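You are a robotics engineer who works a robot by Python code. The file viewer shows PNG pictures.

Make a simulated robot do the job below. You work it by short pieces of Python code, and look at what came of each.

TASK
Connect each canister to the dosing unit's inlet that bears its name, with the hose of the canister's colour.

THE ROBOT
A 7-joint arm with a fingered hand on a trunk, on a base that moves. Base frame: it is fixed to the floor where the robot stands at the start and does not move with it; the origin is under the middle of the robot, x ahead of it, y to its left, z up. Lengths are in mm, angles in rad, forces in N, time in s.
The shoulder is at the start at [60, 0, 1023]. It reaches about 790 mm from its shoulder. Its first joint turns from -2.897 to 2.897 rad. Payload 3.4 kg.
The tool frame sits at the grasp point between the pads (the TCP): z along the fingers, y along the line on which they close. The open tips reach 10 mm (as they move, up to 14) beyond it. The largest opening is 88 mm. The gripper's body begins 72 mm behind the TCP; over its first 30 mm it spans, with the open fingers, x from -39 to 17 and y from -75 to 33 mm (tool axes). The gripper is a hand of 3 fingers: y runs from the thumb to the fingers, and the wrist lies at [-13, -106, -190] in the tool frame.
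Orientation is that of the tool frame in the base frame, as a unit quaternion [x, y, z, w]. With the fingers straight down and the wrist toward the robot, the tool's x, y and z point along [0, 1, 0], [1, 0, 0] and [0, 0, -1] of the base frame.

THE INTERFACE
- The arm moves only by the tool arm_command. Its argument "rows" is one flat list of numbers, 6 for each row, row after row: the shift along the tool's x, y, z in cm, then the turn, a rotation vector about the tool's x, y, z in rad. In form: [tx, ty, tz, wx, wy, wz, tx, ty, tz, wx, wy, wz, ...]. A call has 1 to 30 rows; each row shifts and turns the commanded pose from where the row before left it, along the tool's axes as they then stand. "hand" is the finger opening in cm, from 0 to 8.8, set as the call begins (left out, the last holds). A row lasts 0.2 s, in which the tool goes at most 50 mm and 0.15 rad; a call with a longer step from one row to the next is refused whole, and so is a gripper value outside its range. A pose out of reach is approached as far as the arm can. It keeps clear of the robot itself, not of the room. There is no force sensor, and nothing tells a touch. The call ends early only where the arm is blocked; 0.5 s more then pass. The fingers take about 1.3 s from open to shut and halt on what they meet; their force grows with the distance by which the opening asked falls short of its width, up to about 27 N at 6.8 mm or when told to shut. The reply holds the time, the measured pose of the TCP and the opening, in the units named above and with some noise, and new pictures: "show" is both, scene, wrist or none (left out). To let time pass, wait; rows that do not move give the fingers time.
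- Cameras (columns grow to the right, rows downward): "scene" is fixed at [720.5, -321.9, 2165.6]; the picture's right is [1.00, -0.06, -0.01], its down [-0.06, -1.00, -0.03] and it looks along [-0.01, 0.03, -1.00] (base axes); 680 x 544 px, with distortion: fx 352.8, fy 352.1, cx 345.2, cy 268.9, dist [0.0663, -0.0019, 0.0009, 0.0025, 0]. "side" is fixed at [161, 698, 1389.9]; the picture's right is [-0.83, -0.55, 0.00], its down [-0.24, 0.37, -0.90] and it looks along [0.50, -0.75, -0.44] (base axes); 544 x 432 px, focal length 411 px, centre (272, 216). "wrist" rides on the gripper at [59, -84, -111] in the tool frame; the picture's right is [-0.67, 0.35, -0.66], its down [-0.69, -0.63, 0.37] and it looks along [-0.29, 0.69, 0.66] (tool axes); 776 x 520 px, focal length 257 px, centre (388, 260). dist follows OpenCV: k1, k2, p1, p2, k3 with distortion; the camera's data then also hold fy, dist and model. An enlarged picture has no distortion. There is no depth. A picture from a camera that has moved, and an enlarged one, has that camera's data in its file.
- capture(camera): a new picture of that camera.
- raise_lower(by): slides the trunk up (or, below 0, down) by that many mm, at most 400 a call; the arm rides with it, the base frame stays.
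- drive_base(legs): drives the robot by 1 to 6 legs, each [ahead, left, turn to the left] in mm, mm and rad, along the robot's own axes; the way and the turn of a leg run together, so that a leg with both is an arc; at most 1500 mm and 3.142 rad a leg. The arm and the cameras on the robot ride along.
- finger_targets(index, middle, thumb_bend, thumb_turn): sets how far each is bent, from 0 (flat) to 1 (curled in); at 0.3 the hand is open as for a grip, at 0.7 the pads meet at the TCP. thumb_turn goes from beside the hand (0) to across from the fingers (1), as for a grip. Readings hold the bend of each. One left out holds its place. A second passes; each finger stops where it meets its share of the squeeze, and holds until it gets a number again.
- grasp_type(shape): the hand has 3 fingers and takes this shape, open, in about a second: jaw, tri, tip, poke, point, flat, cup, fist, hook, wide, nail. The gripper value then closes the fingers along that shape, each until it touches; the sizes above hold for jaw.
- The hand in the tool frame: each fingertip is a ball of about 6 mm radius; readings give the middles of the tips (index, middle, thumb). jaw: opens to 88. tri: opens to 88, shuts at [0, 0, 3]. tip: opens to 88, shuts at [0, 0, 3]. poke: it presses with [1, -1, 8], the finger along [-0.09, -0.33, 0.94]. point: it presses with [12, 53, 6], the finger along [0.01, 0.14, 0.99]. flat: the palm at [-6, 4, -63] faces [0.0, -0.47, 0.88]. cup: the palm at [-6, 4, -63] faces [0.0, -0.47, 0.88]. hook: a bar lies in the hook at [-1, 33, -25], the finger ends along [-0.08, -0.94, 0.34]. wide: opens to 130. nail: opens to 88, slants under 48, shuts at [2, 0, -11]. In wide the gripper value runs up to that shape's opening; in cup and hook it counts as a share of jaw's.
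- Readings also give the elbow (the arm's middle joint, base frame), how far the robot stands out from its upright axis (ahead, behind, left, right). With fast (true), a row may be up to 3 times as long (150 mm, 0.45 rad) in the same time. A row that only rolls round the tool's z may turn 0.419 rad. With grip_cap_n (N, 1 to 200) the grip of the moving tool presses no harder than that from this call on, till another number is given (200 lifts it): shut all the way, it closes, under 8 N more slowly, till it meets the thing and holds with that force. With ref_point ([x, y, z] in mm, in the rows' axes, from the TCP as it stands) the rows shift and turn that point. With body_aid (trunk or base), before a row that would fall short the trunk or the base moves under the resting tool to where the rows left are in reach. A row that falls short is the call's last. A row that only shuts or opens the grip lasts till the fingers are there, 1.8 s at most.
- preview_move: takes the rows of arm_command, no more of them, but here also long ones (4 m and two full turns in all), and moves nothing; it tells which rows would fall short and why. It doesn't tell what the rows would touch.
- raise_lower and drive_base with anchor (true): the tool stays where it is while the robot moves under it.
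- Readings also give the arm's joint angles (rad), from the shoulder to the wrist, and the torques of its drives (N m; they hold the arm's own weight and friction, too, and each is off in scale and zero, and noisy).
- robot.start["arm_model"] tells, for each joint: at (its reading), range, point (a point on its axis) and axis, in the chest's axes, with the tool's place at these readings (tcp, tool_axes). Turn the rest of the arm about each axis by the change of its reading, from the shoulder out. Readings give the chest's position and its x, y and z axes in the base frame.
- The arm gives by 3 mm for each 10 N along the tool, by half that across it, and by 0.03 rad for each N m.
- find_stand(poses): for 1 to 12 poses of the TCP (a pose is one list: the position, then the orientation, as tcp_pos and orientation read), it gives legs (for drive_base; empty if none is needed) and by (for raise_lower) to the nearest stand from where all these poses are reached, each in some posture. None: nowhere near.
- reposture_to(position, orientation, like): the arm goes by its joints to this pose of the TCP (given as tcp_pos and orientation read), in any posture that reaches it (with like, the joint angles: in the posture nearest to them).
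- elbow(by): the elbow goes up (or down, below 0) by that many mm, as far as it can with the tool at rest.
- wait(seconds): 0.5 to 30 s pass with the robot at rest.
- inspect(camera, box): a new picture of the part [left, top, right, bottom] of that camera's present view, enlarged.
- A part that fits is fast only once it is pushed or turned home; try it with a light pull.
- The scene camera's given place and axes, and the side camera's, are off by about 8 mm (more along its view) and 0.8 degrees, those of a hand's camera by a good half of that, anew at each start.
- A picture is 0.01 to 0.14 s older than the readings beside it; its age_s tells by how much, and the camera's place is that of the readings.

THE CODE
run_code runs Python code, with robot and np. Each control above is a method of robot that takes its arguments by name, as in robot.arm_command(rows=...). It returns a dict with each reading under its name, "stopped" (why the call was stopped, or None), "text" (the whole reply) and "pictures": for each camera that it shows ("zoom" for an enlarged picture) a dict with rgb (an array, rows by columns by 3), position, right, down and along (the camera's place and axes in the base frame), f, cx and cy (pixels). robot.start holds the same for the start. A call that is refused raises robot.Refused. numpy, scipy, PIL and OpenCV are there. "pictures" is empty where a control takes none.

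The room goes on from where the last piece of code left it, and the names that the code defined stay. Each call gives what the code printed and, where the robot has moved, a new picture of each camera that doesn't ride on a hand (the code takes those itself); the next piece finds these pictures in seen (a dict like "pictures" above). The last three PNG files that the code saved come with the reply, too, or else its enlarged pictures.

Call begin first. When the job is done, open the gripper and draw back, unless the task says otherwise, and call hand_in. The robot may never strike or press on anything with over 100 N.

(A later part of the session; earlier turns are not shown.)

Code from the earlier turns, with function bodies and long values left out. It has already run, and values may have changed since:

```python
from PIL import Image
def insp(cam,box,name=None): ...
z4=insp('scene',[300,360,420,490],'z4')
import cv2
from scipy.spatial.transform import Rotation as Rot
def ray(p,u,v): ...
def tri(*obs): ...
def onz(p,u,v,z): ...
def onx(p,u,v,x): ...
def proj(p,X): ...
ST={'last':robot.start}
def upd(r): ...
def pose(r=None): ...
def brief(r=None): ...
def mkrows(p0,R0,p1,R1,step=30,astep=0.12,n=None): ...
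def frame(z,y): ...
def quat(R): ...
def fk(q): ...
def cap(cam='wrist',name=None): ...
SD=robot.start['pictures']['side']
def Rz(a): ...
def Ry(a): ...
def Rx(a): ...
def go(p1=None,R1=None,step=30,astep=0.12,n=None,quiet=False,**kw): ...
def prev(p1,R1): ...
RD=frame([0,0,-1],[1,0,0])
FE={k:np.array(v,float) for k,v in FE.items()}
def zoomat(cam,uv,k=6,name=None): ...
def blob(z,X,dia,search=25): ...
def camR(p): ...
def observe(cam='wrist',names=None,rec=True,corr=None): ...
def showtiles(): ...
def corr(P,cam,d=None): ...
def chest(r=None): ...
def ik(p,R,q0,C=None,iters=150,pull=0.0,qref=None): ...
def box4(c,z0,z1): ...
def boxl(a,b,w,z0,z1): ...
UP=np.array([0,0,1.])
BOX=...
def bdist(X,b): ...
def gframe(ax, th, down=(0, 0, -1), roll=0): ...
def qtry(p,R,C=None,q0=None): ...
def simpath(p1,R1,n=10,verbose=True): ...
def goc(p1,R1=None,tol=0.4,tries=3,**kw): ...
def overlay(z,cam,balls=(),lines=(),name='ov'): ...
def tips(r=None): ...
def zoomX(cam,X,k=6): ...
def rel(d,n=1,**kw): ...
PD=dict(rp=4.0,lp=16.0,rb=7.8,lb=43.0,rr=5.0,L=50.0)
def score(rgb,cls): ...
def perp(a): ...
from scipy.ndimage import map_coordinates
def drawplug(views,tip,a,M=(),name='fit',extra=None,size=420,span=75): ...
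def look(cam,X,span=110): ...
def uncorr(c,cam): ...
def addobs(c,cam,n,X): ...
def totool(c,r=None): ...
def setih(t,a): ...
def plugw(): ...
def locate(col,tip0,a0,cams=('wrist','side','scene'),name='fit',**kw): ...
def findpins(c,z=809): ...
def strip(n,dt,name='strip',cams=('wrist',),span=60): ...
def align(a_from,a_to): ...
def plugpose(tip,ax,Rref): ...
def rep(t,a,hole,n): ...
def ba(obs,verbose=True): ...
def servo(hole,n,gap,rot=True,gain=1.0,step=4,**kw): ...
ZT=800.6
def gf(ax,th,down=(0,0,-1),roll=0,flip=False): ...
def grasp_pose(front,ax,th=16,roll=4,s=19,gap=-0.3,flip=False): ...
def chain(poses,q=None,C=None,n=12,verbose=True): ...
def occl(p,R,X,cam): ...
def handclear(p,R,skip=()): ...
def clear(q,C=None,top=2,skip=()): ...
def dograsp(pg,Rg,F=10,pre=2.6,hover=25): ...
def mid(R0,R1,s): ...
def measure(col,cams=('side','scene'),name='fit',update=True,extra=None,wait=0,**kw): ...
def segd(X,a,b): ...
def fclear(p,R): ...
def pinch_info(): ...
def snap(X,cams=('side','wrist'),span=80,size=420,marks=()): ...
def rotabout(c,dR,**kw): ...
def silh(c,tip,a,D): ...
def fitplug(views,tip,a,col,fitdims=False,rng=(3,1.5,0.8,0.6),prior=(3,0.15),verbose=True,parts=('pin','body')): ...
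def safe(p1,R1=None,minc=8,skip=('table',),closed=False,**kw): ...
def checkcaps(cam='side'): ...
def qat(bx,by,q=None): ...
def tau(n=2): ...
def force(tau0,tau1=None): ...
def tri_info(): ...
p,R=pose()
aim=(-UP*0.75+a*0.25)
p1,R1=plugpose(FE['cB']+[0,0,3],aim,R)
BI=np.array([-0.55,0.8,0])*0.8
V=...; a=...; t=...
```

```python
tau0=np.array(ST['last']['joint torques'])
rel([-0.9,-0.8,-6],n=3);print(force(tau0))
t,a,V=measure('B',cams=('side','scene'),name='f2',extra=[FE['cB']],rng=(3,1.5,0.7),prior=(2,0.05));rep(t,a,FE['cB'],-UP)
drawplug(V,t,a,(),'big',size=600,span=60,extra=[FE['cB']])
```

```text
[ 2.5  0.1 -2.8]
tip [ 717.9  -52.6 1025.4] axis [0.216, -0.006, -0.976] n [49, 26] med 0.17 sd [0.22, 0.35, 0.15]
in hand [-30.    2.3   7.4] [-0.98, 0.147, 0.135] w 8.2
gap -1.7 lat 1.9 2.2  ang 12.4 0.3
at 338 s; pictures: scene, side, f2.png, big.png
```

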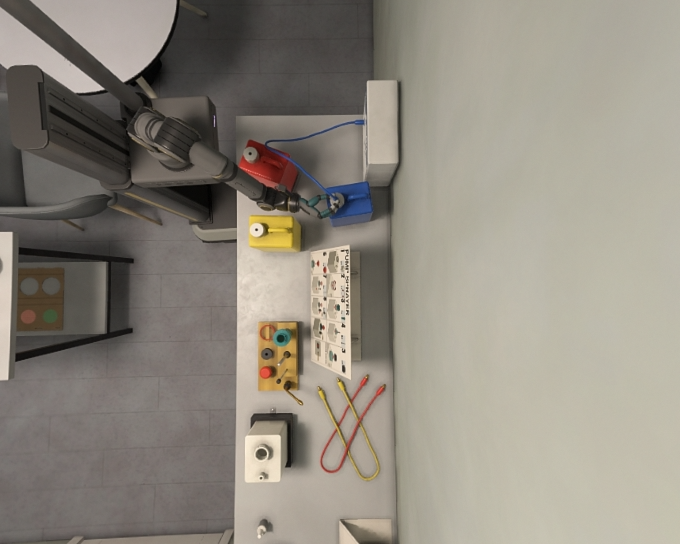

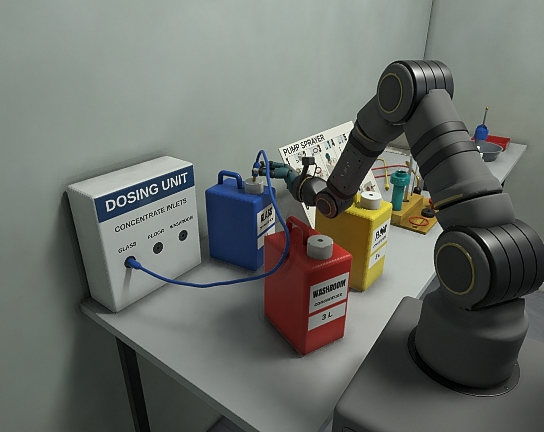

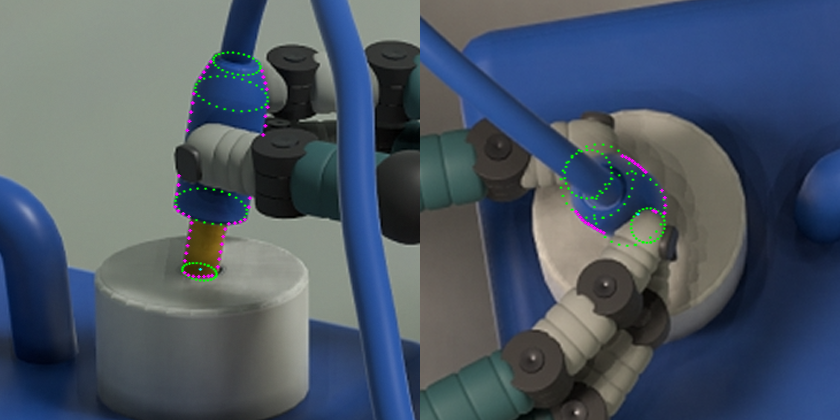

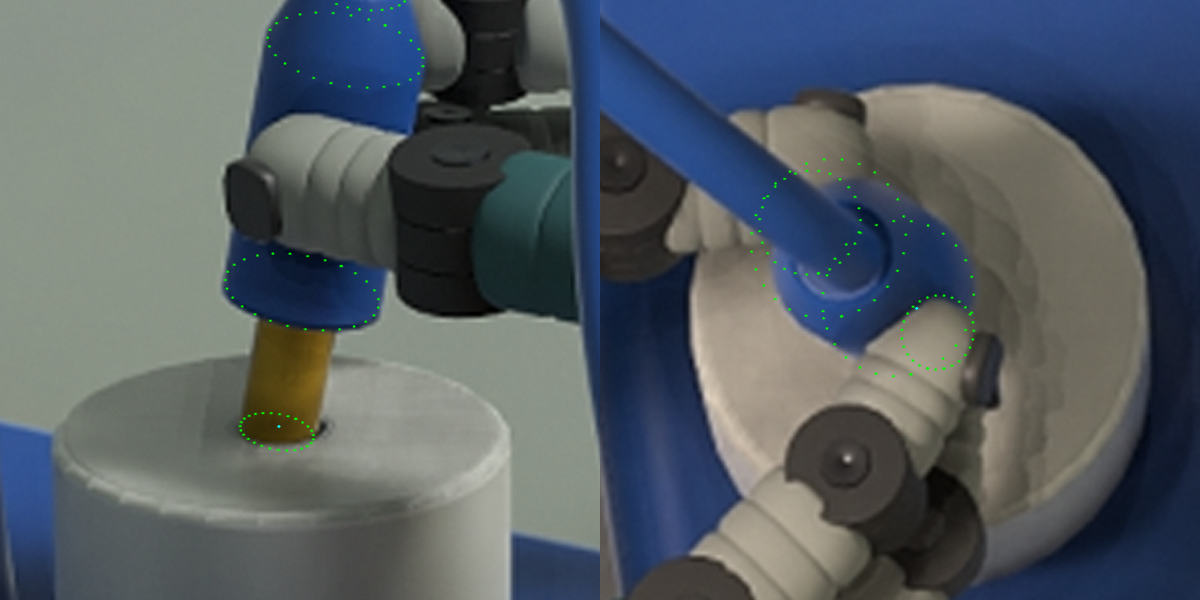

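```python
t=FE['cB']+[0.3,0.2,-1.7];a=np.array([0.133,0.108,-0.985]);a/=np.linalg.norm(a);setih(t,a)
p,R=pose();dR=align(a,-UP);dR=Rot.from_rotvec(Rot.from_matrix(dR).as_rotvec()*0.9).as_matrix()
go(t+dR@(p-t)+[0,0,-2.5],dR@R,n=6);print(force(tau0))
t,a,V=measure('B',cams=('side','scene'),name='f2',extra=[FE['cB']],rng=(3,1.5,0.7),prior=(1,0.03));rep(t,a,FE['cB'],-UP)
drawplug(V,t,a,(),'big',size=600,span=60,extra=[FE['cB']])
```

```text
t 339.8 p [ 713.4  -51.8 1055.3] w 8.4 stop None q [0.59, 0.62, 0.01, 1.94, 2.71, 0.93, -1.39] elb [325.9, 75.2, 1301.0]
   err [0.6 1.1 1.8] [-0.34, 0.38, -0.04]
[ 1.3 -0.3 -3.5]
tip [ 717.   -51.9 1022. ] axis [0.03, -0.033, -0.999] n [38, 30] med 0.09 sd [0.29, 0.45, 0.12]
in hand [-32.8   2.    6.4] [-0.992, 0.055, 0.111] w 8.4
gap -5.1 lat 1.0 1.5  ang 1.7 1.9
at 340 s; pictures: scene, side, f2.png, big.png
```

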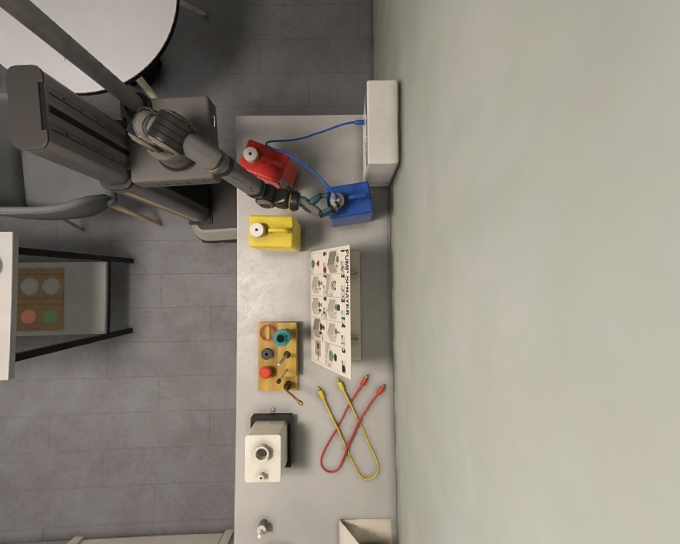

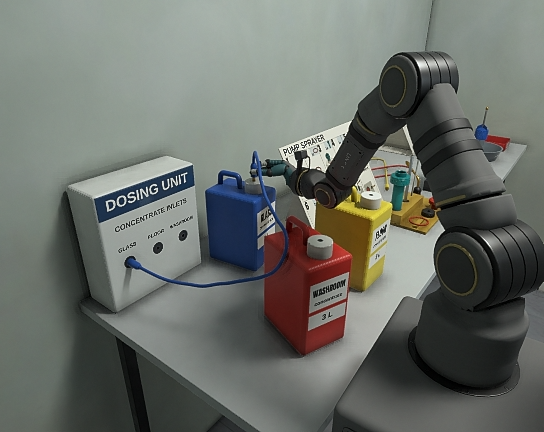

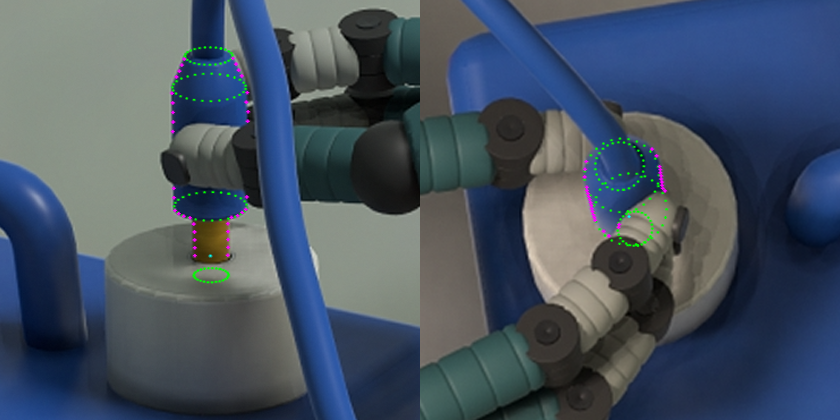

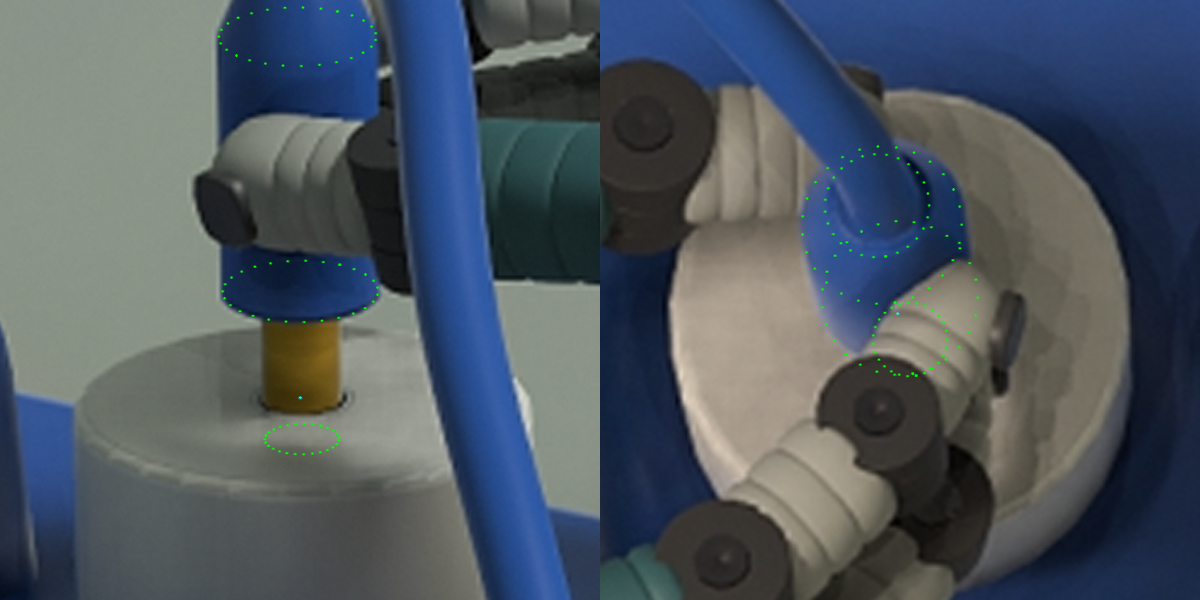

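```python
def brass_len(hole,n,cam='side'):
    c=look(cam,hole-10*n,span=70);v=hole-c['position'];w=v-n*(v@n);w/=np.linalg.norm(w)
    S_=score(c['rgb'],'brass');s=np.arange(-1,20,0.1)
    P=np.array([proj(c,hole-n*x-w*PD['rp']) for x in s]);f=map_coordinates(S_,[P[:,1],P[:,0]],order=1)
    m=s[f>0.45];hid=(PD['rb']-PD['rp'])*abs(v@n)/abs(v@w)
    return (round(float(m.max()+hid),1) if len(m) else 0.0),round(hid,1)
print(brass_len(FE['cB'],-UP))
ims=[]
for i,d in enumerate([4,4,4,3,3,2]):
    if i==1: upd(robot.arm_command(rows=[0]*6,hand=0,grip_cap_n=20))
    rel([0,0,-d],n=3);F=force(tau0);b=brass_len(FE['cB'],-UP);print(pose()[0],'F',F,'bare',b,'w',ST['last']['width']);ims.append(snap(FE['cB']+[0,0,18],cams=('side',),span=70,size=330))
    if -F[2]>21 or b[0]==0: break
Image.fromarray(np.hstack(ims)).save('a.png');print(clear(ST['last']['joint angles'],top=4))
```

```text
(10.7, np.float64(1.5))
[ 711.9  -51.8 1052.7] F [ 1.6 -0.3 -5.3] bare (8.2, np.float64(1.5)) w 8.4
[ 711.7  -52.8 1049.9] F [ 2.3 -0.6 -7.9] bare (5.4, np.float64(1.5)) w 8.5
[ 711.5  -53.1 1047.9] F [  2.4  -0.7 -13.2] bare (4.3, np.float64(1.5)) w 8.1
[ 711.5  -52.4 1046.1] F [  2.4   0.4 -17.7] bare (3.3, np.float64(1.5)) w 7.9
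[ 712.4  -53.2 1041.6] F [  2.8  -0.1 -15.9] bare (0.0, np.float64(1.5)) w 7.9
[(8, 'capB', 'h(0, -32, -15)'), (16, 'yel', 'h(-13, -52, -119)'), (21, 'blue', 'h(-12, 42, -35)'), (28, 'red', 'wrist')]
at 345 s; pictures: scene, side, a.png
```

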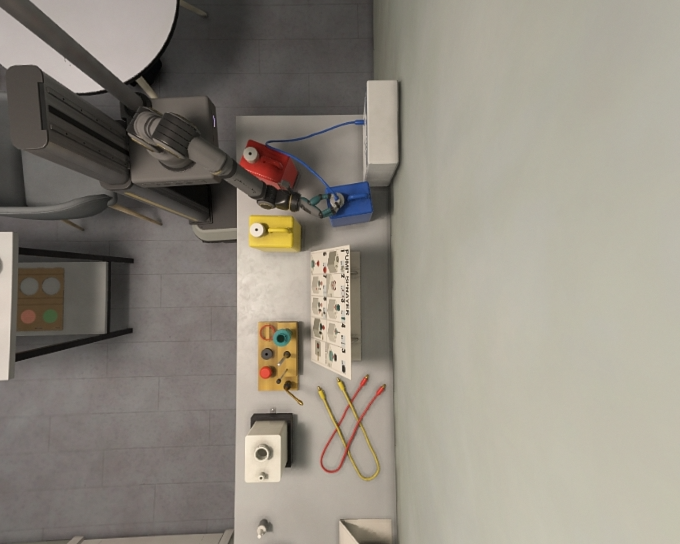

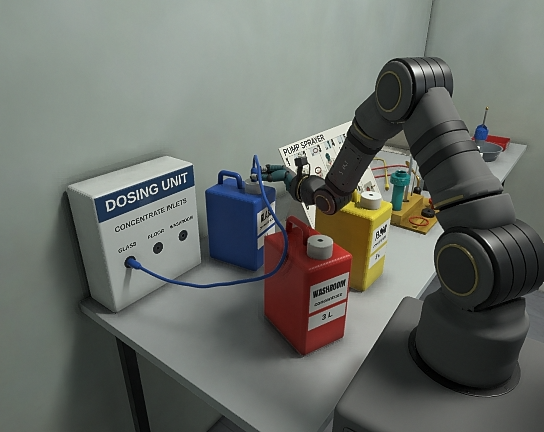

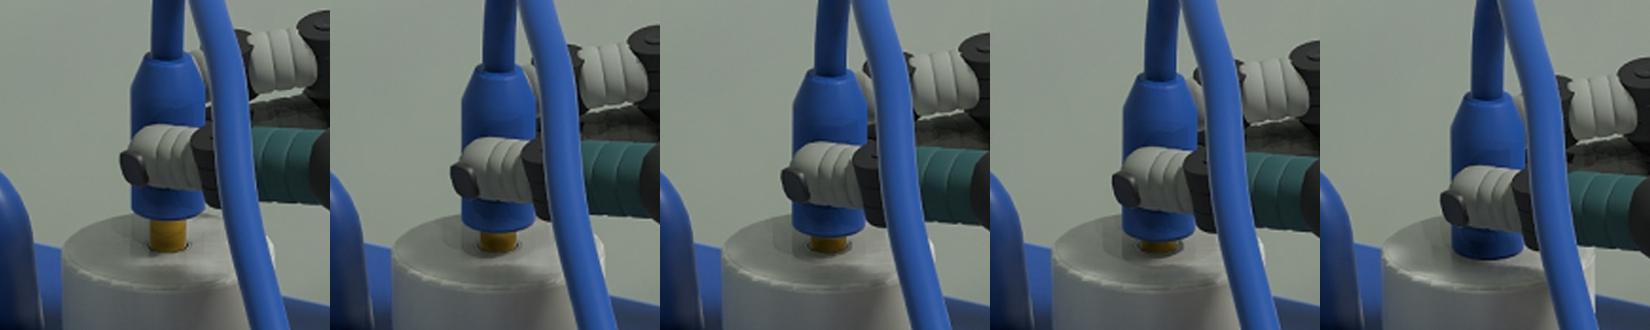

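```python
rel([0,0,-1.5],n=2);print(pose()[0],force(tau0))
for d in [4,3,1.5,1.5]:
    rel([0,0,d],n=2);F=force(tau0,tau(1));print(pose()[0],F)
    if F[2]>3.5: break
print(brass_len(FE['cB'],-UP));ims=[snap(FE['cB']+[0,0,18],cams=('side',),span=70,size=330)]
rel([0,0,-1.3],n=1)
upd(robot.arm_command(rows=[0]*12,hand=2.8))
p,R=pose();zh=R[:,2]*[1,1,0];zh/=np.linalg.norm(zh)
safe(p-28*zh+[0,0,6],step=6,minc=5)
ims.append(snap(FE['cB']+[0,0,18],cams=('side',),span=70,size=330));Image.fromarray(np.hstack(ims)).save('a.png')
zz=look('scene',[650,60,1000],span=380);Image.fromarray(zz['rgb']).save('b.png')
zs=look('side',[650,60,1000],span=400);Image.fromarray(zs['rgb']).save('c.png')
```

```text
[ 712.5  -53.3 1041.4] [  1.5  -0.8 -18.3]
[ 712.6  -53.3 1042. ] [  1.4  -0.9 -12.1]
[ 713.5  -53.1 1044.3] [ 1.1 -0.9 -8. ]
[ 713.4  -52.9 1044.8] [-1.5  0.3 -3.4]
[ 713.2  -52.9 1044.4] [-2.7  1.  -1.3]
(0.0, np.float64(1.5))
t 353.1 p [ 685.   -62.7 1049.6] w 26.4 stop None q [0.62, 0.59, -0.02, 2.01, 2.65, 1.0, -1.36] elb [319.4, 74.2, 1306.9]
   err [-0.4 -0.5  1.1] [0.0, 0.0, 0.0]
   worst (10, 'capB', 'h(-10, 32, -15)', 0.17)
at 353 s; pictures: scene, side, a.png, b.png, c.png
```

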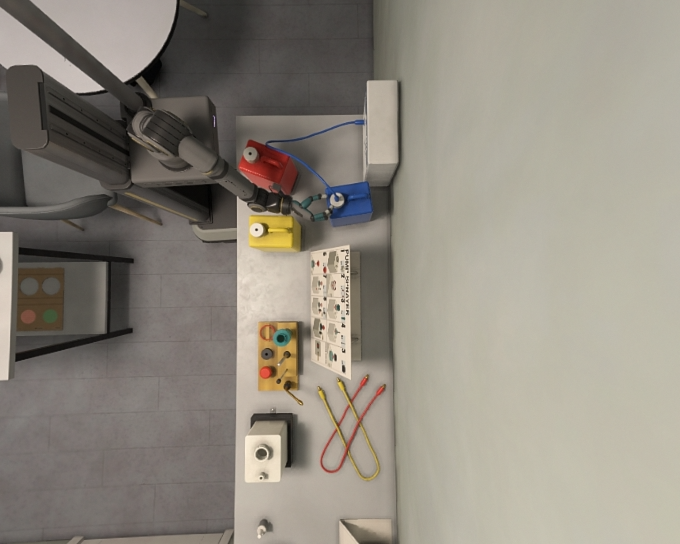

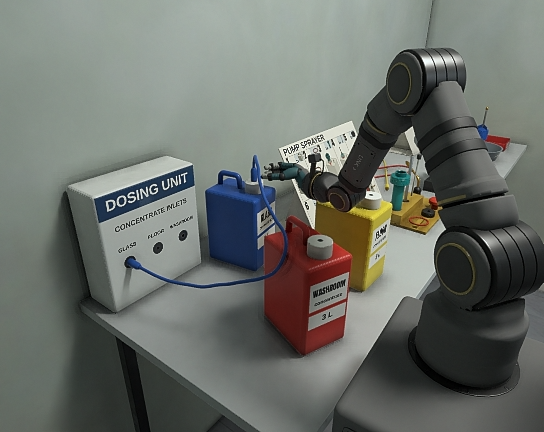

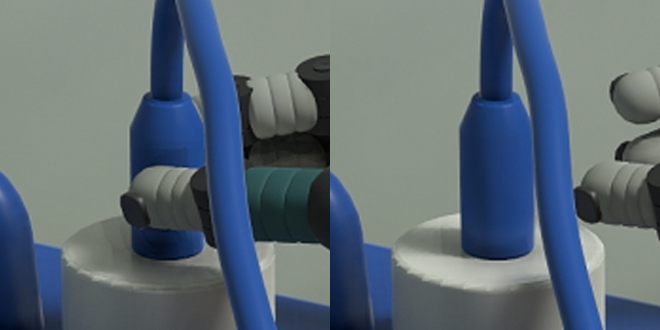

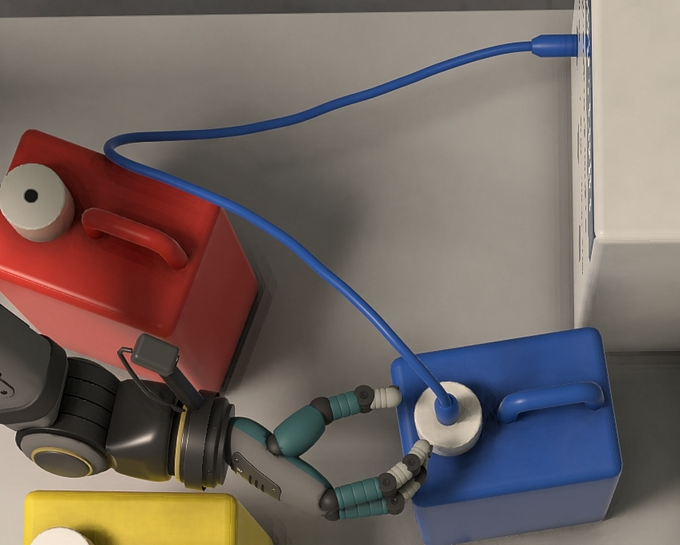

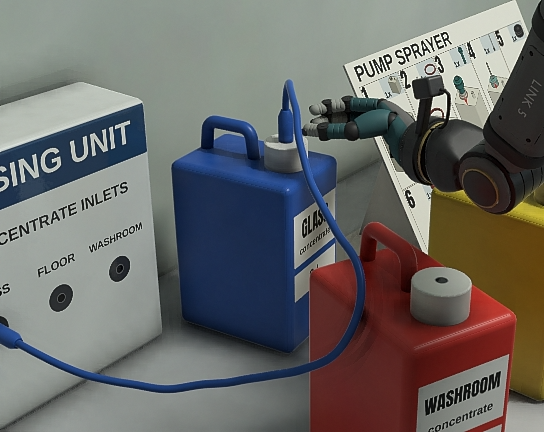

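```python
p,R=pose();safe([660,-85,1200],step=20)
safe([560,-60,1300],Rz(10)@RD@Rx(0),step=25)
Sc=corr(cap('scene'),'scene');Sd=corr(cap('side'),'side')
print('far leg foot',onz(Sd,474,276,0),'table far corner',onz(Sd,527,146,ZT))
za=look('scene',[600,-750,850],span=750);Image.fromarray(za['rgb']).save('a.png')
zb=look('side',[560,-800,880],span=560);Image.fromarray(zb['rgb']).save('b.png')
print('front edge',[onz(Sc,u,v,ZT) for u,v in [(236.5,116),(236.5,260),(235.7,400),(235,500)]])
```

```text
t 355.6 p [ 660.9  -86.  1200.4] w 26.4 stop None q [0.69, 0.2, -0.05, 1.98, 2.3, 0.7, -0.95] elb [245.6, 119.2, 1356.9]
   err [ 0.9 -1.   0.4] [0.0, 0.0, 0.0]
   worst (30, 'yelH', 'h(-13, -52, -119)', 0.17)
t 359.3 p [ 559.8  -59.1 1299.8] w 26.4 stop None q [0.64, 0.28, -0.17, 0.94, 0.57, 1.52, -0.88] elb [260.7, 111.2, 1349.9]
   err [-0.2  0.9 -0.2] [0.03, -0.32, -0.27]
   worst (130, 'yelH', 'h(-13, -52, -119)', 0.05)
far leg foot [  293.4 -1662.5     0. ] table far corner [  214.4 -1692.1   800.6]
front edge [array([345.5, 354.2, 800.6]), array([ 306.5, -206.3,  800.6]), array([ 273.8, -739.3,  800.6]), array([  255.2, -1097.2,   800.6])]
at 359 s; pictures: scene, side, a.png, b.png
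```

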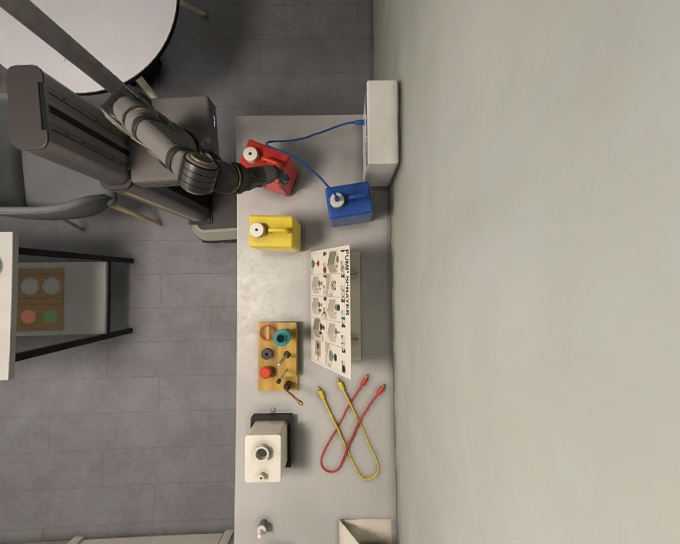

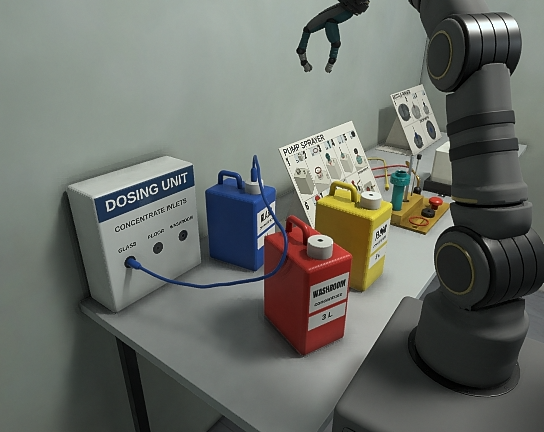

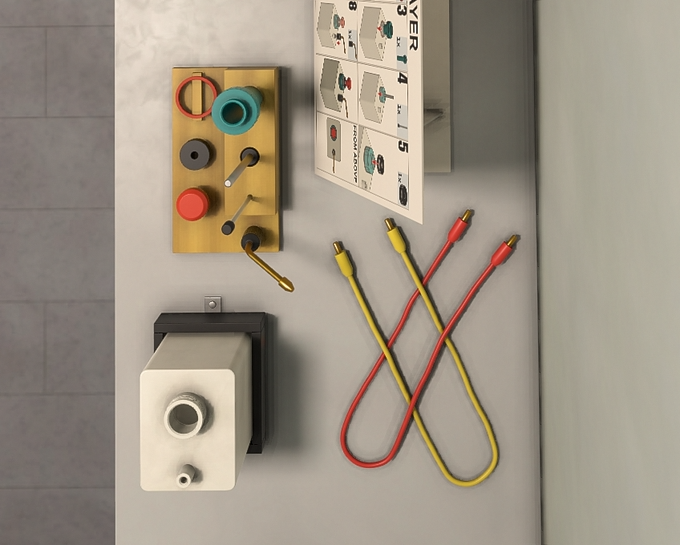

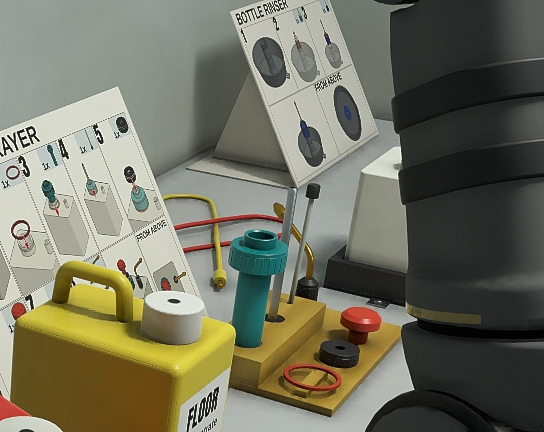

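```python
REF={'scene':za,'side':zb}
for n,a_,b_ in [('tube',(228,182),(291,189)),('rod',(228,228),(313,191)),('wand',(289,288),(280,208)),('teal',(233,111),(261,238)),('knob',(191,203),(361,316)),('board FL',(173,68),(333,410)),('board FR',(172,251),(402,327))]:
    print(n,*tri((za,*a_),(zb,*b_)))
Sd0=corr(SD,'side')
print('tank neck',*tri((za,185,414),(Sd0,456,142)));print('tank top FL',*tri((za,141,370),(Sd0,468,156)))
for z in [960]: print([onz(za,u,v,z) for u,v in [(140,369),(236,369),(237,490),(139,490)]])
print('base',[onz(za,u,v,835) for u,v in [(153,313),(268,313),(262,455)]])
print('board',[onz(za,u,v,815) for u,v in [(173,68),(280,67),(281,251),(172,251)]])
print('card corners',onz(za,423,222,1070),onz(za,315,175,815),onz(za,451,172,802))
print('red bend',onz(za,366,466,805),'yellow bend',onz(za,467,484,805))
print('plugs',[onz(za,u,v,808) for u,v in [(336,243),(390,220),(471,210),(517,236)]])
print('card2',[onz(Sc,u,v,z) for u,v,z in [(339,519,1040),(392,518,802)]])
```

```text
tube [ 486.1 -575.3  992.7] [0.8 0.8]
rod [ 477.9 -635.6  975.8] [0.1 0.1]
wand [ 538.1 -734.1  916.5] [1.1 1.1]
teal [ 489.7 -495.2  959.5] [0.8 0.8]
knob [ 401.1 -633.8  841.9] [0.3 0.3]
board FL [ 378.3 -451.2  808.3] [0.9 0.9]
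board FR [ 364.5 -705.3  811.2] [2.4 2.4]
tank neck [ 412.4 -853.9  984.9] [0.4 0.4]
tank top FL [ 355.5 -808.2  956.1] [2. 2.]
[array([ 353.5, -806. ,  960. ]), array([ 473.2, -814.2,  960. ]), array([ 464.6, -962.1,  960. ]), array([ 342.9, -953.9,  960. ])]
base [array([ 337. , -781.9,  835. ]), array([ 495.3, -792.8,  835. ]), array([ 474.2, -984.2,  835. ])]
board [array([ 380.9, -450.3,  815. ]), array([ 531.7, -459.5,  815. ]), array([ 515.7, -715.7,  815. ]), array([ 363.2, -705.1,  815. ])]
card corners [ 720.1 -619.  1070. ] [ 570.5 -613.6  815. ] [ 761.4 -625.7  802. ]
red bend [  612.8 -1024.1   805. ] yellow bend [  752.  -1058.3   805. ]
plugs [array([ 592.7, -712. ,  808. ]), array([ 670.8, -685.2,  808. ]), array([ 785.5, -679.3,  808. ]), array([ 847.3, -719.9,  808. ])]
card2 [array([  652. , -1038.6,  1040. ]), array([  829.7, -1198.9,   802. ])]
at 359 s; pictures: none, as the robot has not moved
```

```python
print('card2 foot',onz(zb,295,192,ZT+5),onz(zb,380,133,ZT+5),onz(zb,187,166,ZT),onz(Sc,339,519,ZT+5))
f2=onz(zb,295,192,ZT+5);o,d=ray(zb,231,11);print('top',o+d*(f2[1]-9-o[1])/d[1])
zc=insp('scene',[310,440,420,544],'a')
BOX['board']=box4([(381,-450),(532,-459),(516,-716),(363,-705)],ZT,860)
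BOX['tall']=boxl((490,-465),(475,-700),60,ZT,996)
BOX['wand']=boxl((478,-690),(545,-742),24,ZT,925)
BOX['tank']=box4([(337,-782),(495,-793),(478,-990),(325,-980)],ZT,962);BOX['neck']=boxl((413,-825),(407,-945),56,ZT,988)
```

```text
card2 foot [  630.8 -1164.1   805.6] [  607.  -1607.8   805.6] [  830.1 -1217.9   800.6] [  635.1 -1188.5   805.6]
top [  773.8 -1173.1  1069.4]
at 359 s; pictures: a.png
```

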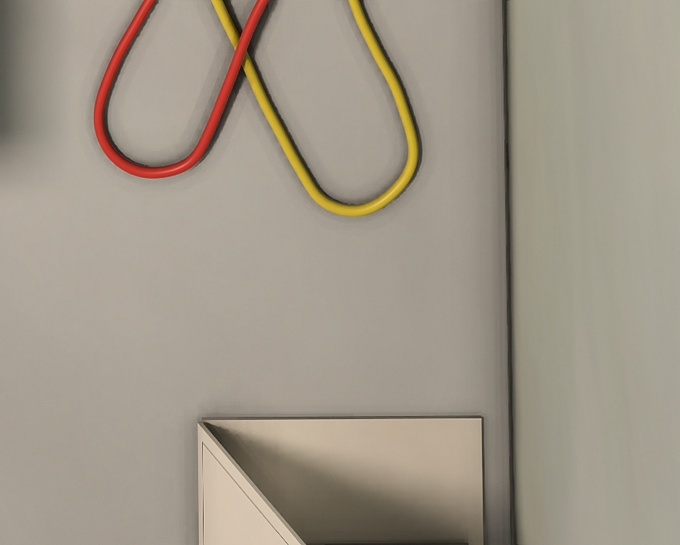

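```python
BOX['card3']=box4([(631,-1168),(835,-1182),(812,-1620),(607,-1608)],ZT,900);BOX['card4']=box4([(680,-1171),(835,-1182),(812,-1620),(656,-1611)],ZT,1075)
from scipy.interpolate import splprep,splev
def refine(c,pts,col,z=804.6):
    S_=score(c['rgb'],col);pts=np.array(pts,float)
    tck,_=splprep(pts.T,s=0,k=3);P=np.array(splev(np.linspace(0,1,120),tck)).T;T=np.gradient(P,axis=0);T/=np.linalg.norm(T,axis=1)[:,None];N=T[:,::-1]*[1,-1]
    px=c['f']/(np.array([0,0,z])-c['position'])[2]*-1;s=np.arange(-9*px,9*px,0.5)
    for i in range(len(P)):
        Q=P[i]+np.outer(s,N[i]);f=np.clip(map_coordinates(S_,[Q[:,1],Q[:,0]],order=1)-0.45,0,None)
        if f.sum()>1: P[i]+=N[i]*(f@s)/f.sum()
    W=np.array([onz(c,*p,z) for p in P]);tck,_=splprep(W[:,:2].T,s=40);W=np.array(splev(np.linspace(0,1,600),tck)).T
    L=np.r_[0,np.cumsum(np.linalg.norm(np.diff(W,axis=0),axis=1))];return W,L
zh=look('scene',[700,-870,805],span=440);Image.fromarray(zh['rgb']).save('a.png')
def viaz4(pts): return [proj(zh,onz(corr(z4,'scene'),u,v,804.6)) for u,v in pts]
WR,LR=refine(zh,viaz4([(345,115),(300,180),(275,225),(245,285),(205,352),(180,400),(174,435),(190,462),(218,471),(250,458),(268,415),(287,370),(312,312),(335,262),(375,197),(415,150)]),'R')
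WY,LY=refine(zh,viaz4([(185,168),(215,235),(245,292),(287,385),(320,452),(345,492),(375,500),(405,485),(417,450),(402,400),(372,345),(343,280),(305,200),(270,130)]),'Y')
for W,L in [(WR,LR),(WY,LY)]:
    print('len',L[-1])
    for ds in [-40,-20,0,20,40]:
        i=np.searchsorted(L,L[-1]/2+ds);T=W[i+4]-W[i-4];print(ds,W[i],np.degrees(np.arctan2(T[1],T[0])).round())
r=upd(robot.drive_base(legs=[[-70,0,0],[0,-1290,0]]));print(r['robot x, y, heading'],r['stopped']);brief()
```

```text
len 709.788922621981
-40 [ 582.7 -986.7] -87.0
-20 [  588.1 -1004.7] -61.0
0 [  601.6 -1019.2] -31.0
20 [  621.4 -1023.6] 4.0
40 [  640.6 -1017.4] 30.0
len 707.3150946250357
-40 [  730.8 -1048.5] -40.0
-20 [  749.2 -1057. ] -9.0
0 [  768.4 -1054.4] 23.0
20 [  784.  -1042.2] 51.0
40 [  793.  -1024.3] 75.0
[56.9, -1114.2, 0.016] None
t 366.5 p [  504.6 -1343.9  1298.2] w 26.4 stop None q [0.64, 0.29, -0.17, 0.93, 0.57, 1.52, -0.88] elb [200.9, -1181.1, 1349.8]
at 366 s; pictures: scene, side, a.png
```

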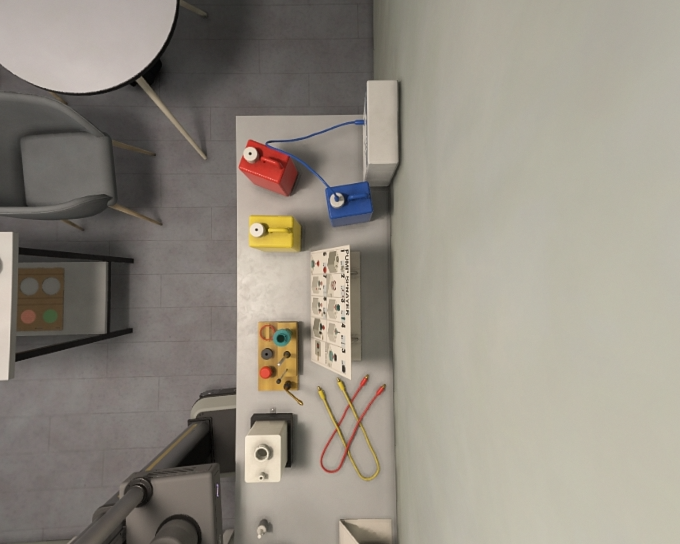

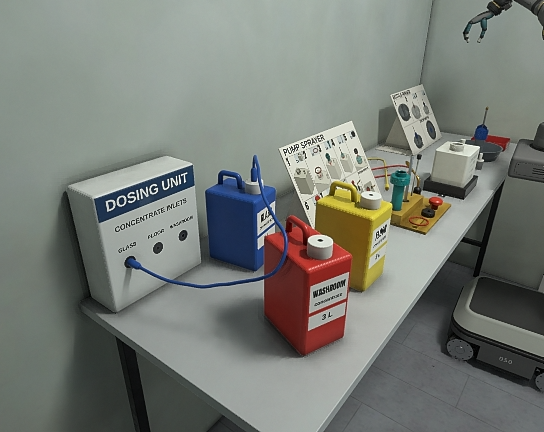

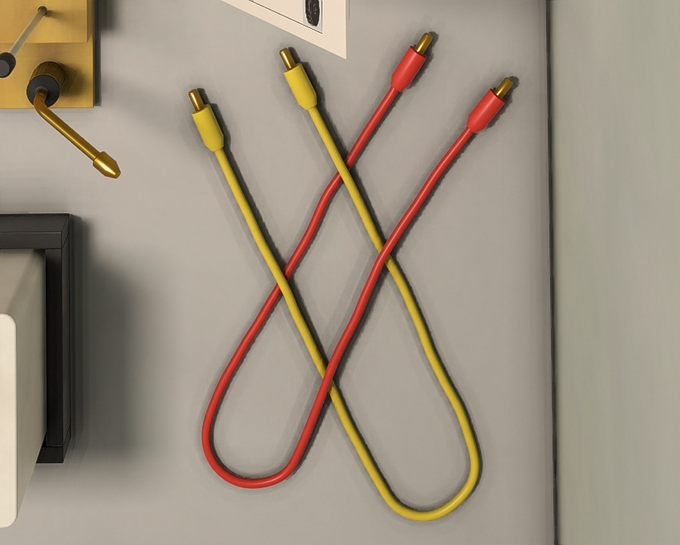

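```python
def azv(d): return np.array([np.cos(np.radians(d)),np.sin(np.radians(d)),0])
Rh=frame([0,0,-1],azv(59));HM=np.array([601.6,-1019.2,804.6])
upd(robot.grasp_type(shape='nail'));r=upd(robot.arm_command(rows=[0]*12,hand=2.0));print(r['fingertips'])
safe([590,-1050,1150],Rh);safe(HM+[0,0,40],Rh,closed=True,tol=1,tries=1,step=25)
Pw=corr(cap('wrist'),'wrist');im=Pw['rgb'].copy()
for W,col in [(WR,(0,255,0)),(WY,(0,255,255))]:
    for x in W[::8]:
        X=np.r_[x,804.6]
        if (X-Pw['position'])@Pw['along']>10: cv2.circle(im,tuple(int(round(v)) for v in proj(Pw,X)),1,col,-1)
Image.fromarray(im).save('w.png')
Image.fromarray(snap(HM,cams=('wrist',),span=120,size=600,marks=[np.r_[x,804.6] for x in WR[240:360:6]]+tips())).save('a.png')
```

```text
[[2.7, 14.6, -11.3], [-6.7, -3.8, -39.7], [2.8, -16.8, -12.8]]
t 373.1 p [  592.6 -1049.6  1150.1] w 19.8 stop None q [0.22, 0.34, 0.17, 1.36, 0.55, 1.18, -1.23] elb [235.9, -1131.9, 1342.6]
   err [2.6 0.4 0.1] [0.03, 0.11, -0.07]
   worst (157, 'card4', 'h(-10, 32, -15)', 0.77)
t 376.9 p [  600.2 -1017.4   845.2] w 19.8 stop None q [0.28, 0.87, 0.34, 1.63, 0.75, 0.47, -1.76] elb [334.8, -1161.3, 1249.8]
   err [-1.4  1.8  0.6] [-0.09, -0.33, 0.04] [(49, 'table', 'h(10, 32, -15)'), (51, 'tank', 'h(63, -94, -120)')]
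   worst (51, 'tank', 'h(63, -94, -120)', 1.0)
at 377 s; pictures: scene, side, w.png, a.png
```

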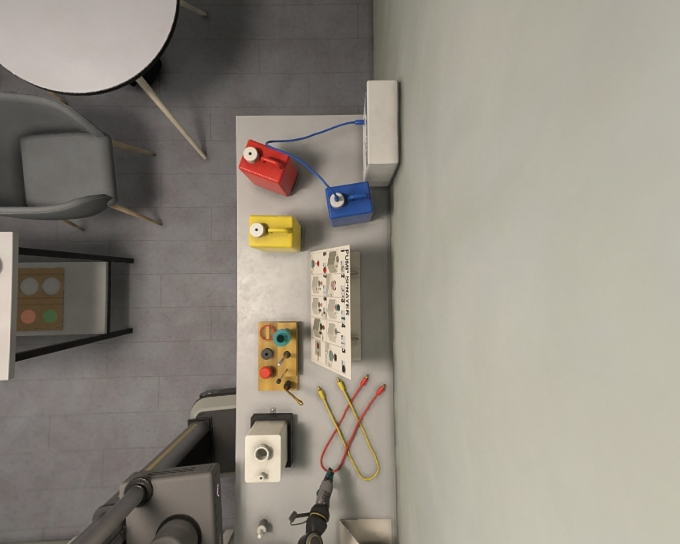

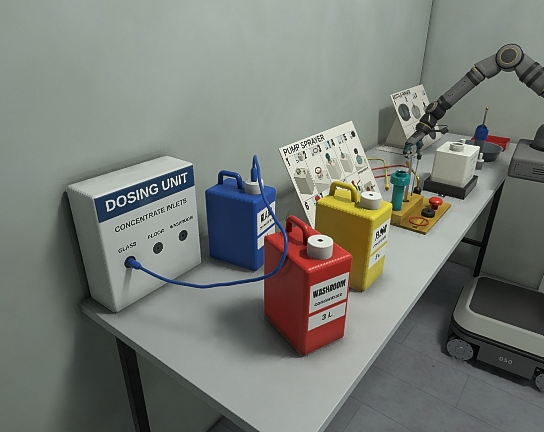

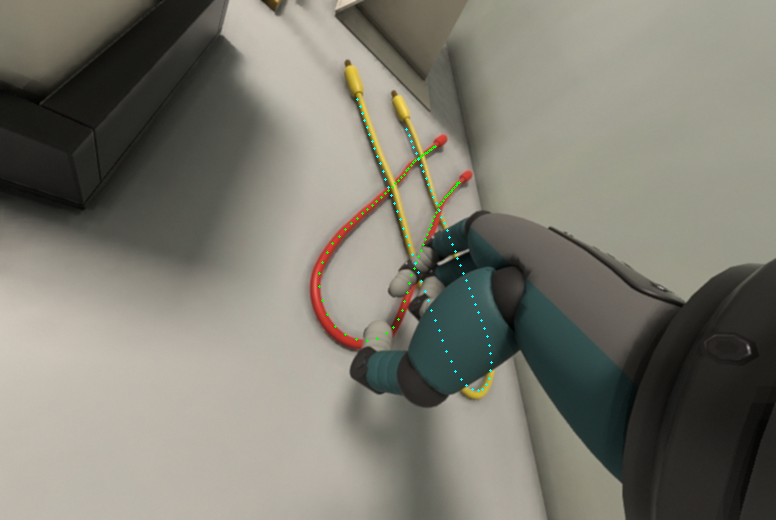

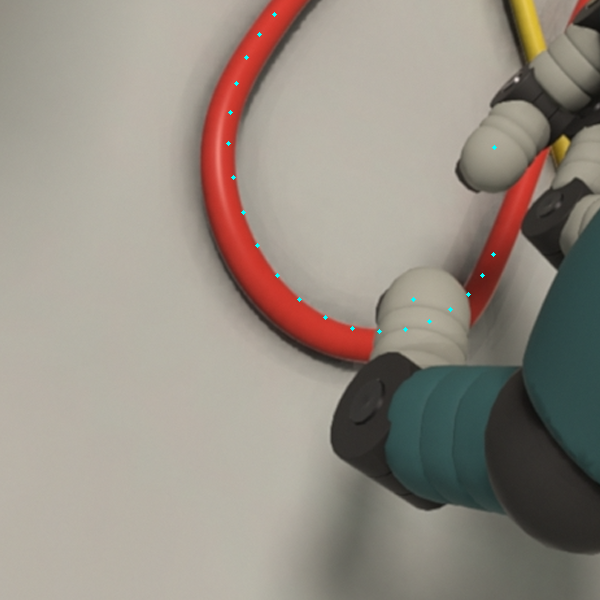

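```python
HM2=HM-3*azv(59)
def touchdown(maxd=10,step=1.5,Fz=3):
    tau0=tau();tot=0
    while tot<maxd:
        rel([0,0,-step],n=2);tot+=step;F=force(tau0,tau(1))
        if F[2]<-Fz: break
    print('touch',pose()[0],F,[round(float(x[2]),1) for x in tips()]);return tau0
pz=HM2-Rh@[2.7,-1,0];pz[2]=803.5
go(pz,Rh,step=8)
tau0=touchdown(12)
ims=[snap(HM2,cams=('wrist','scene'),span=70,size=380,marks=tips())]
r=upd(robot.arm_command(rows=[0]*12,hand=0,grip_cap_n=5));print(r['width'],r['fingertips'],r['bend'],force(tau0))
ims.append(snap(HM2,cams=('wrist','scene'),span=70,size=380,marks=tips()))
rel([0,0,24],n=3);r=ST['last'];print(r['width'],r['fingertips'])
ims.append(snap(HM2+[0,0,24],cams=('wrist','scene'),span=70,size=380,marks=tips()))
Image.fromarray(np.hstack(ims)).save('a.png')
```

```text
t 378.7 p [  603.6 -1024.9   802.4] w 19.8 stop None q [0.3, 1.01, 0.35, 1.56, 0.74, 0.44, -1.82] elb [352.8, -1170.4, 1216.3]
   err [ 0.7 -2.6 -1.1] [-0.11, 0.03, 0.04]
touch [  604.1 -1022.9   794.9] [-0.3  0.3 -3.5] [806.6, 834.0, 805.3]
4.9 [[2.8, 6.3, -10.5], [-7.5, -3.4, -39.1], [1.5, -10.9, -10.6]] [0.75, 0.93, 0.5, 1.0] [-1.6 -1.9 -4. ]
0.0 [[3.2, 5.4, -8.7], [-7.2, -3.2, -45.8], [2.1, -10.5, -10.5]]
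at 389 s; pictures: scene, side, a.png
```

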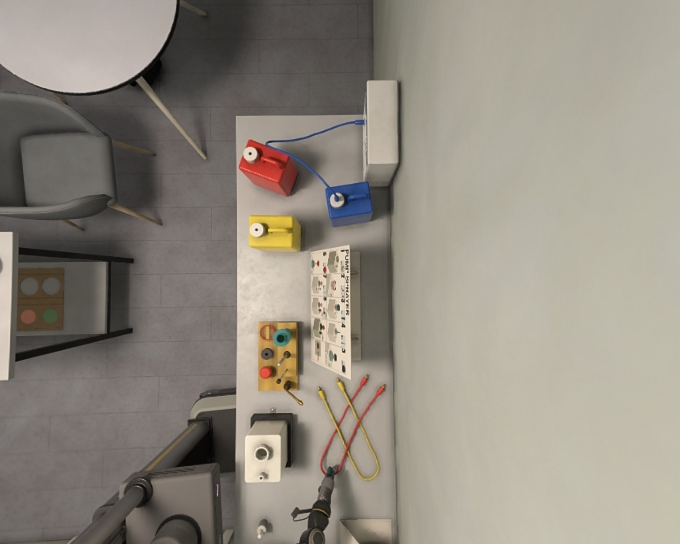

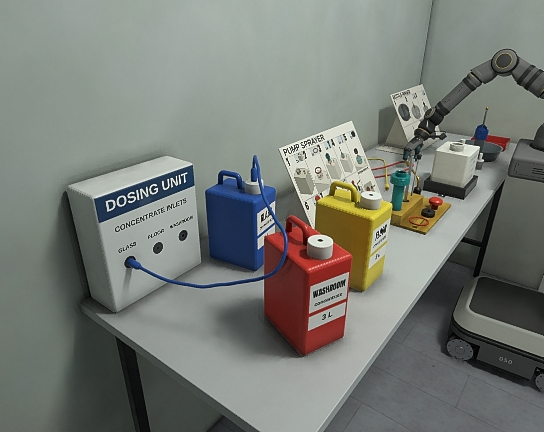

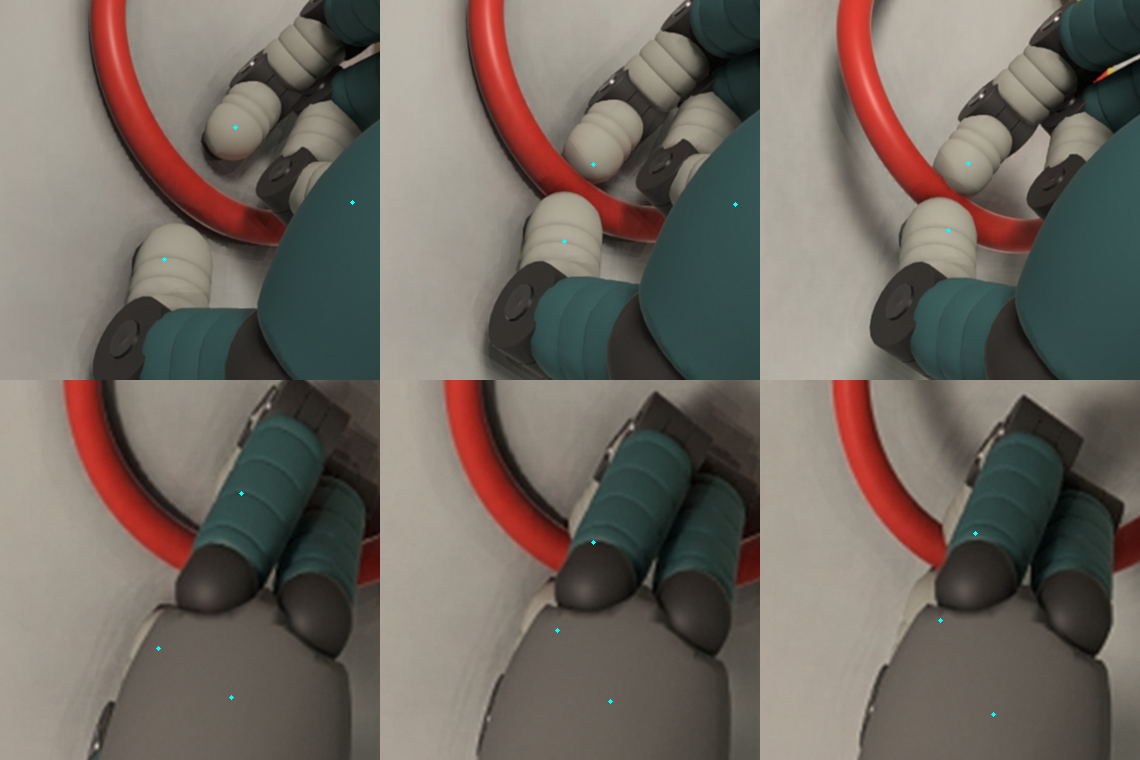

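```python
def grab(cam,X,span,size=420):
    return snap(np.array(X,float),cams=(cam,),span=span,size=size)
def holdview(size=300):
    p,R=pose();return snap(p+R@[2,-1,-10],cams=('wrist',),span=60,size=size)
upd(robot.arm_command(rows=[0]*6,hand=0,grip_cap_n=7))
p0=pose()[0];ims=[]
for dz,db in [(60,35),(130,55),(200,55)]:
    safe(p0+[0,0,dz]-db*azv(59),step=10,quiet=True)
    ims.append(np.vstack([grab('scene',[680,-900,805],520),holdview(420)]));print(ST['last']['fingertips'])
Image.fromarray(np.hstack(ims)).save('a.png')
```

```text
worst (58, 'tank', 'h(63, -94, -120)', 0.17)
[[3.6, 6.7, -10.8], [-6.1, -2.1, -48.5], [1.9, -10.2, -10.9]]
   worst (91, 'card4', 'h(-13, -52, -119)', 0.17)
[[2.8, 5.0, -9.7], [-6.1, -2.1, -48.5], [1.9, -10.2, -10.9]]
   worst (93, 'card4', 'h(-13, -52, -119)', 0.17)
[[2.8, 5.0, -9.7], [-6.1, -2.1, -48.5], [1.9, -10.2, -10.9]]
at 397 s; pictures: scene, side, a.png
```

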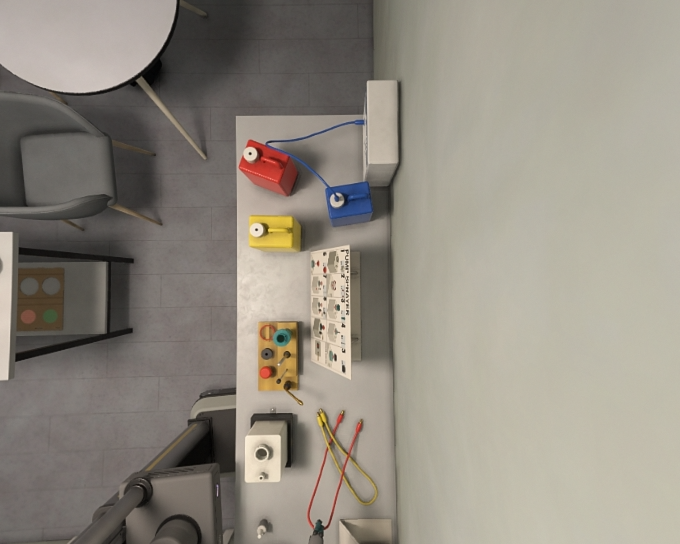

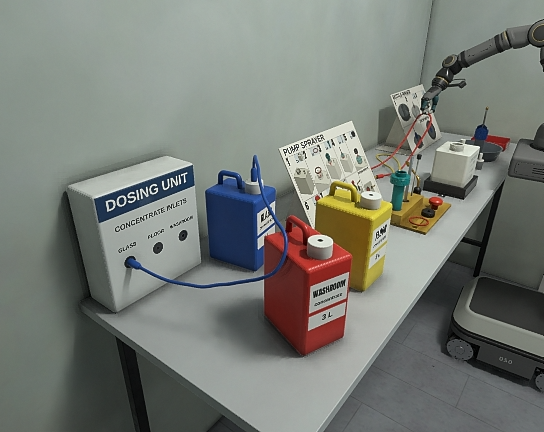

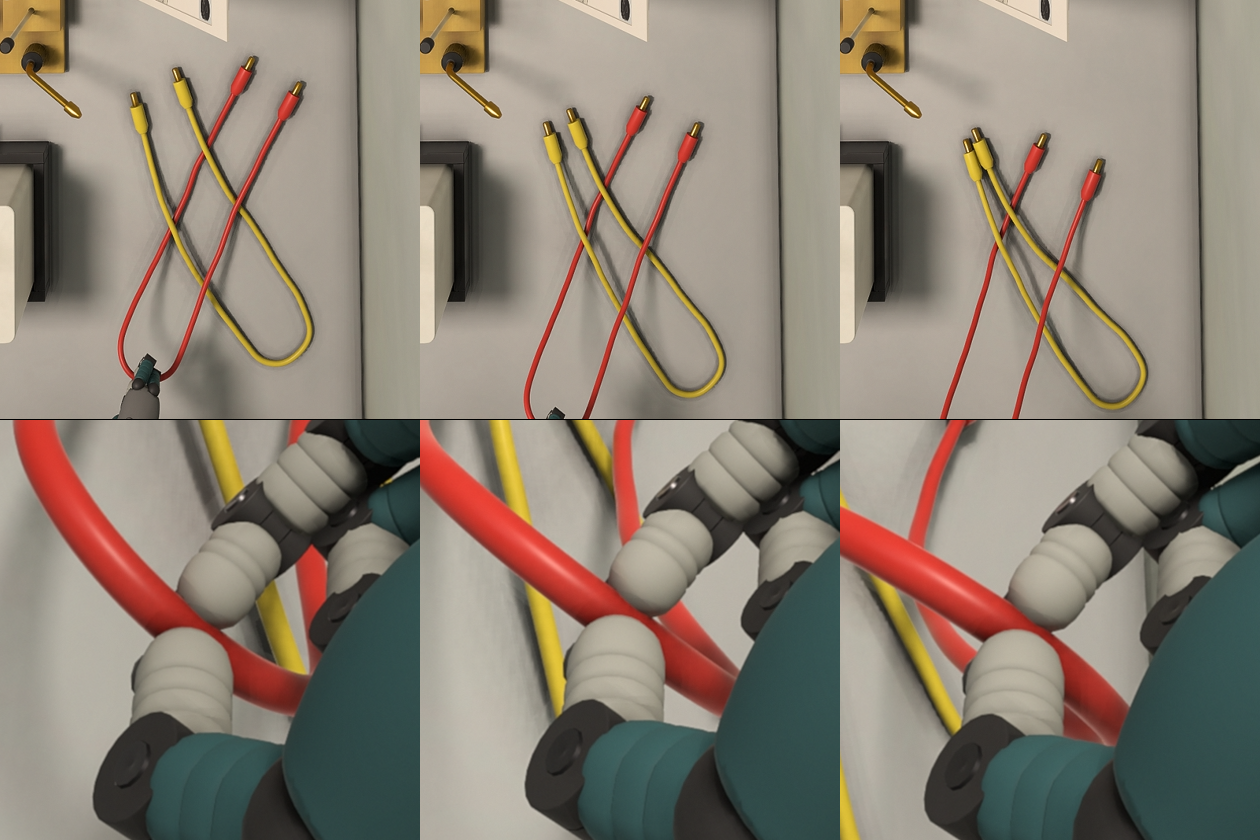

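```python
ims=[]
for dz,db in [(250,65),(295,75),(335,80)]:
    safe(p0+[0,0,dz]-db*azv(59),step=10,quiet=True)
    ims.append(np.vstack([grab('scene',[660,-980,805],460),grab('side',[640,-980,940],480),holdview(420)]));print(ST['last']['fingertips'])
Image.fromarray(np.hstack(ims)).save('a.png')
```

```text
worst (112, 'card4', 'h(-13, -52, -119)', 0.17)
[[2.8, 5.0, -9.7], [-6.1, -2.1, -48.5], [1.9, -10.2, -10.9]]
   worst (137, 'card4', 'h(-10, 32, -15)', 0.17)
[[2.8, 5.0, -9.7], [-6.1, -2.1, -48.5], [1.9, -10.2, -10.9]]
   worst (144, 'card4', 'h(-10, 32, -15)', 0.17)
[[2.8, 5.0, -9.7], [-6.1, -2.1, -48.5], [1.9, -10.2, -10.9]]
at 402 s; pictures: scene, side, a.png
```

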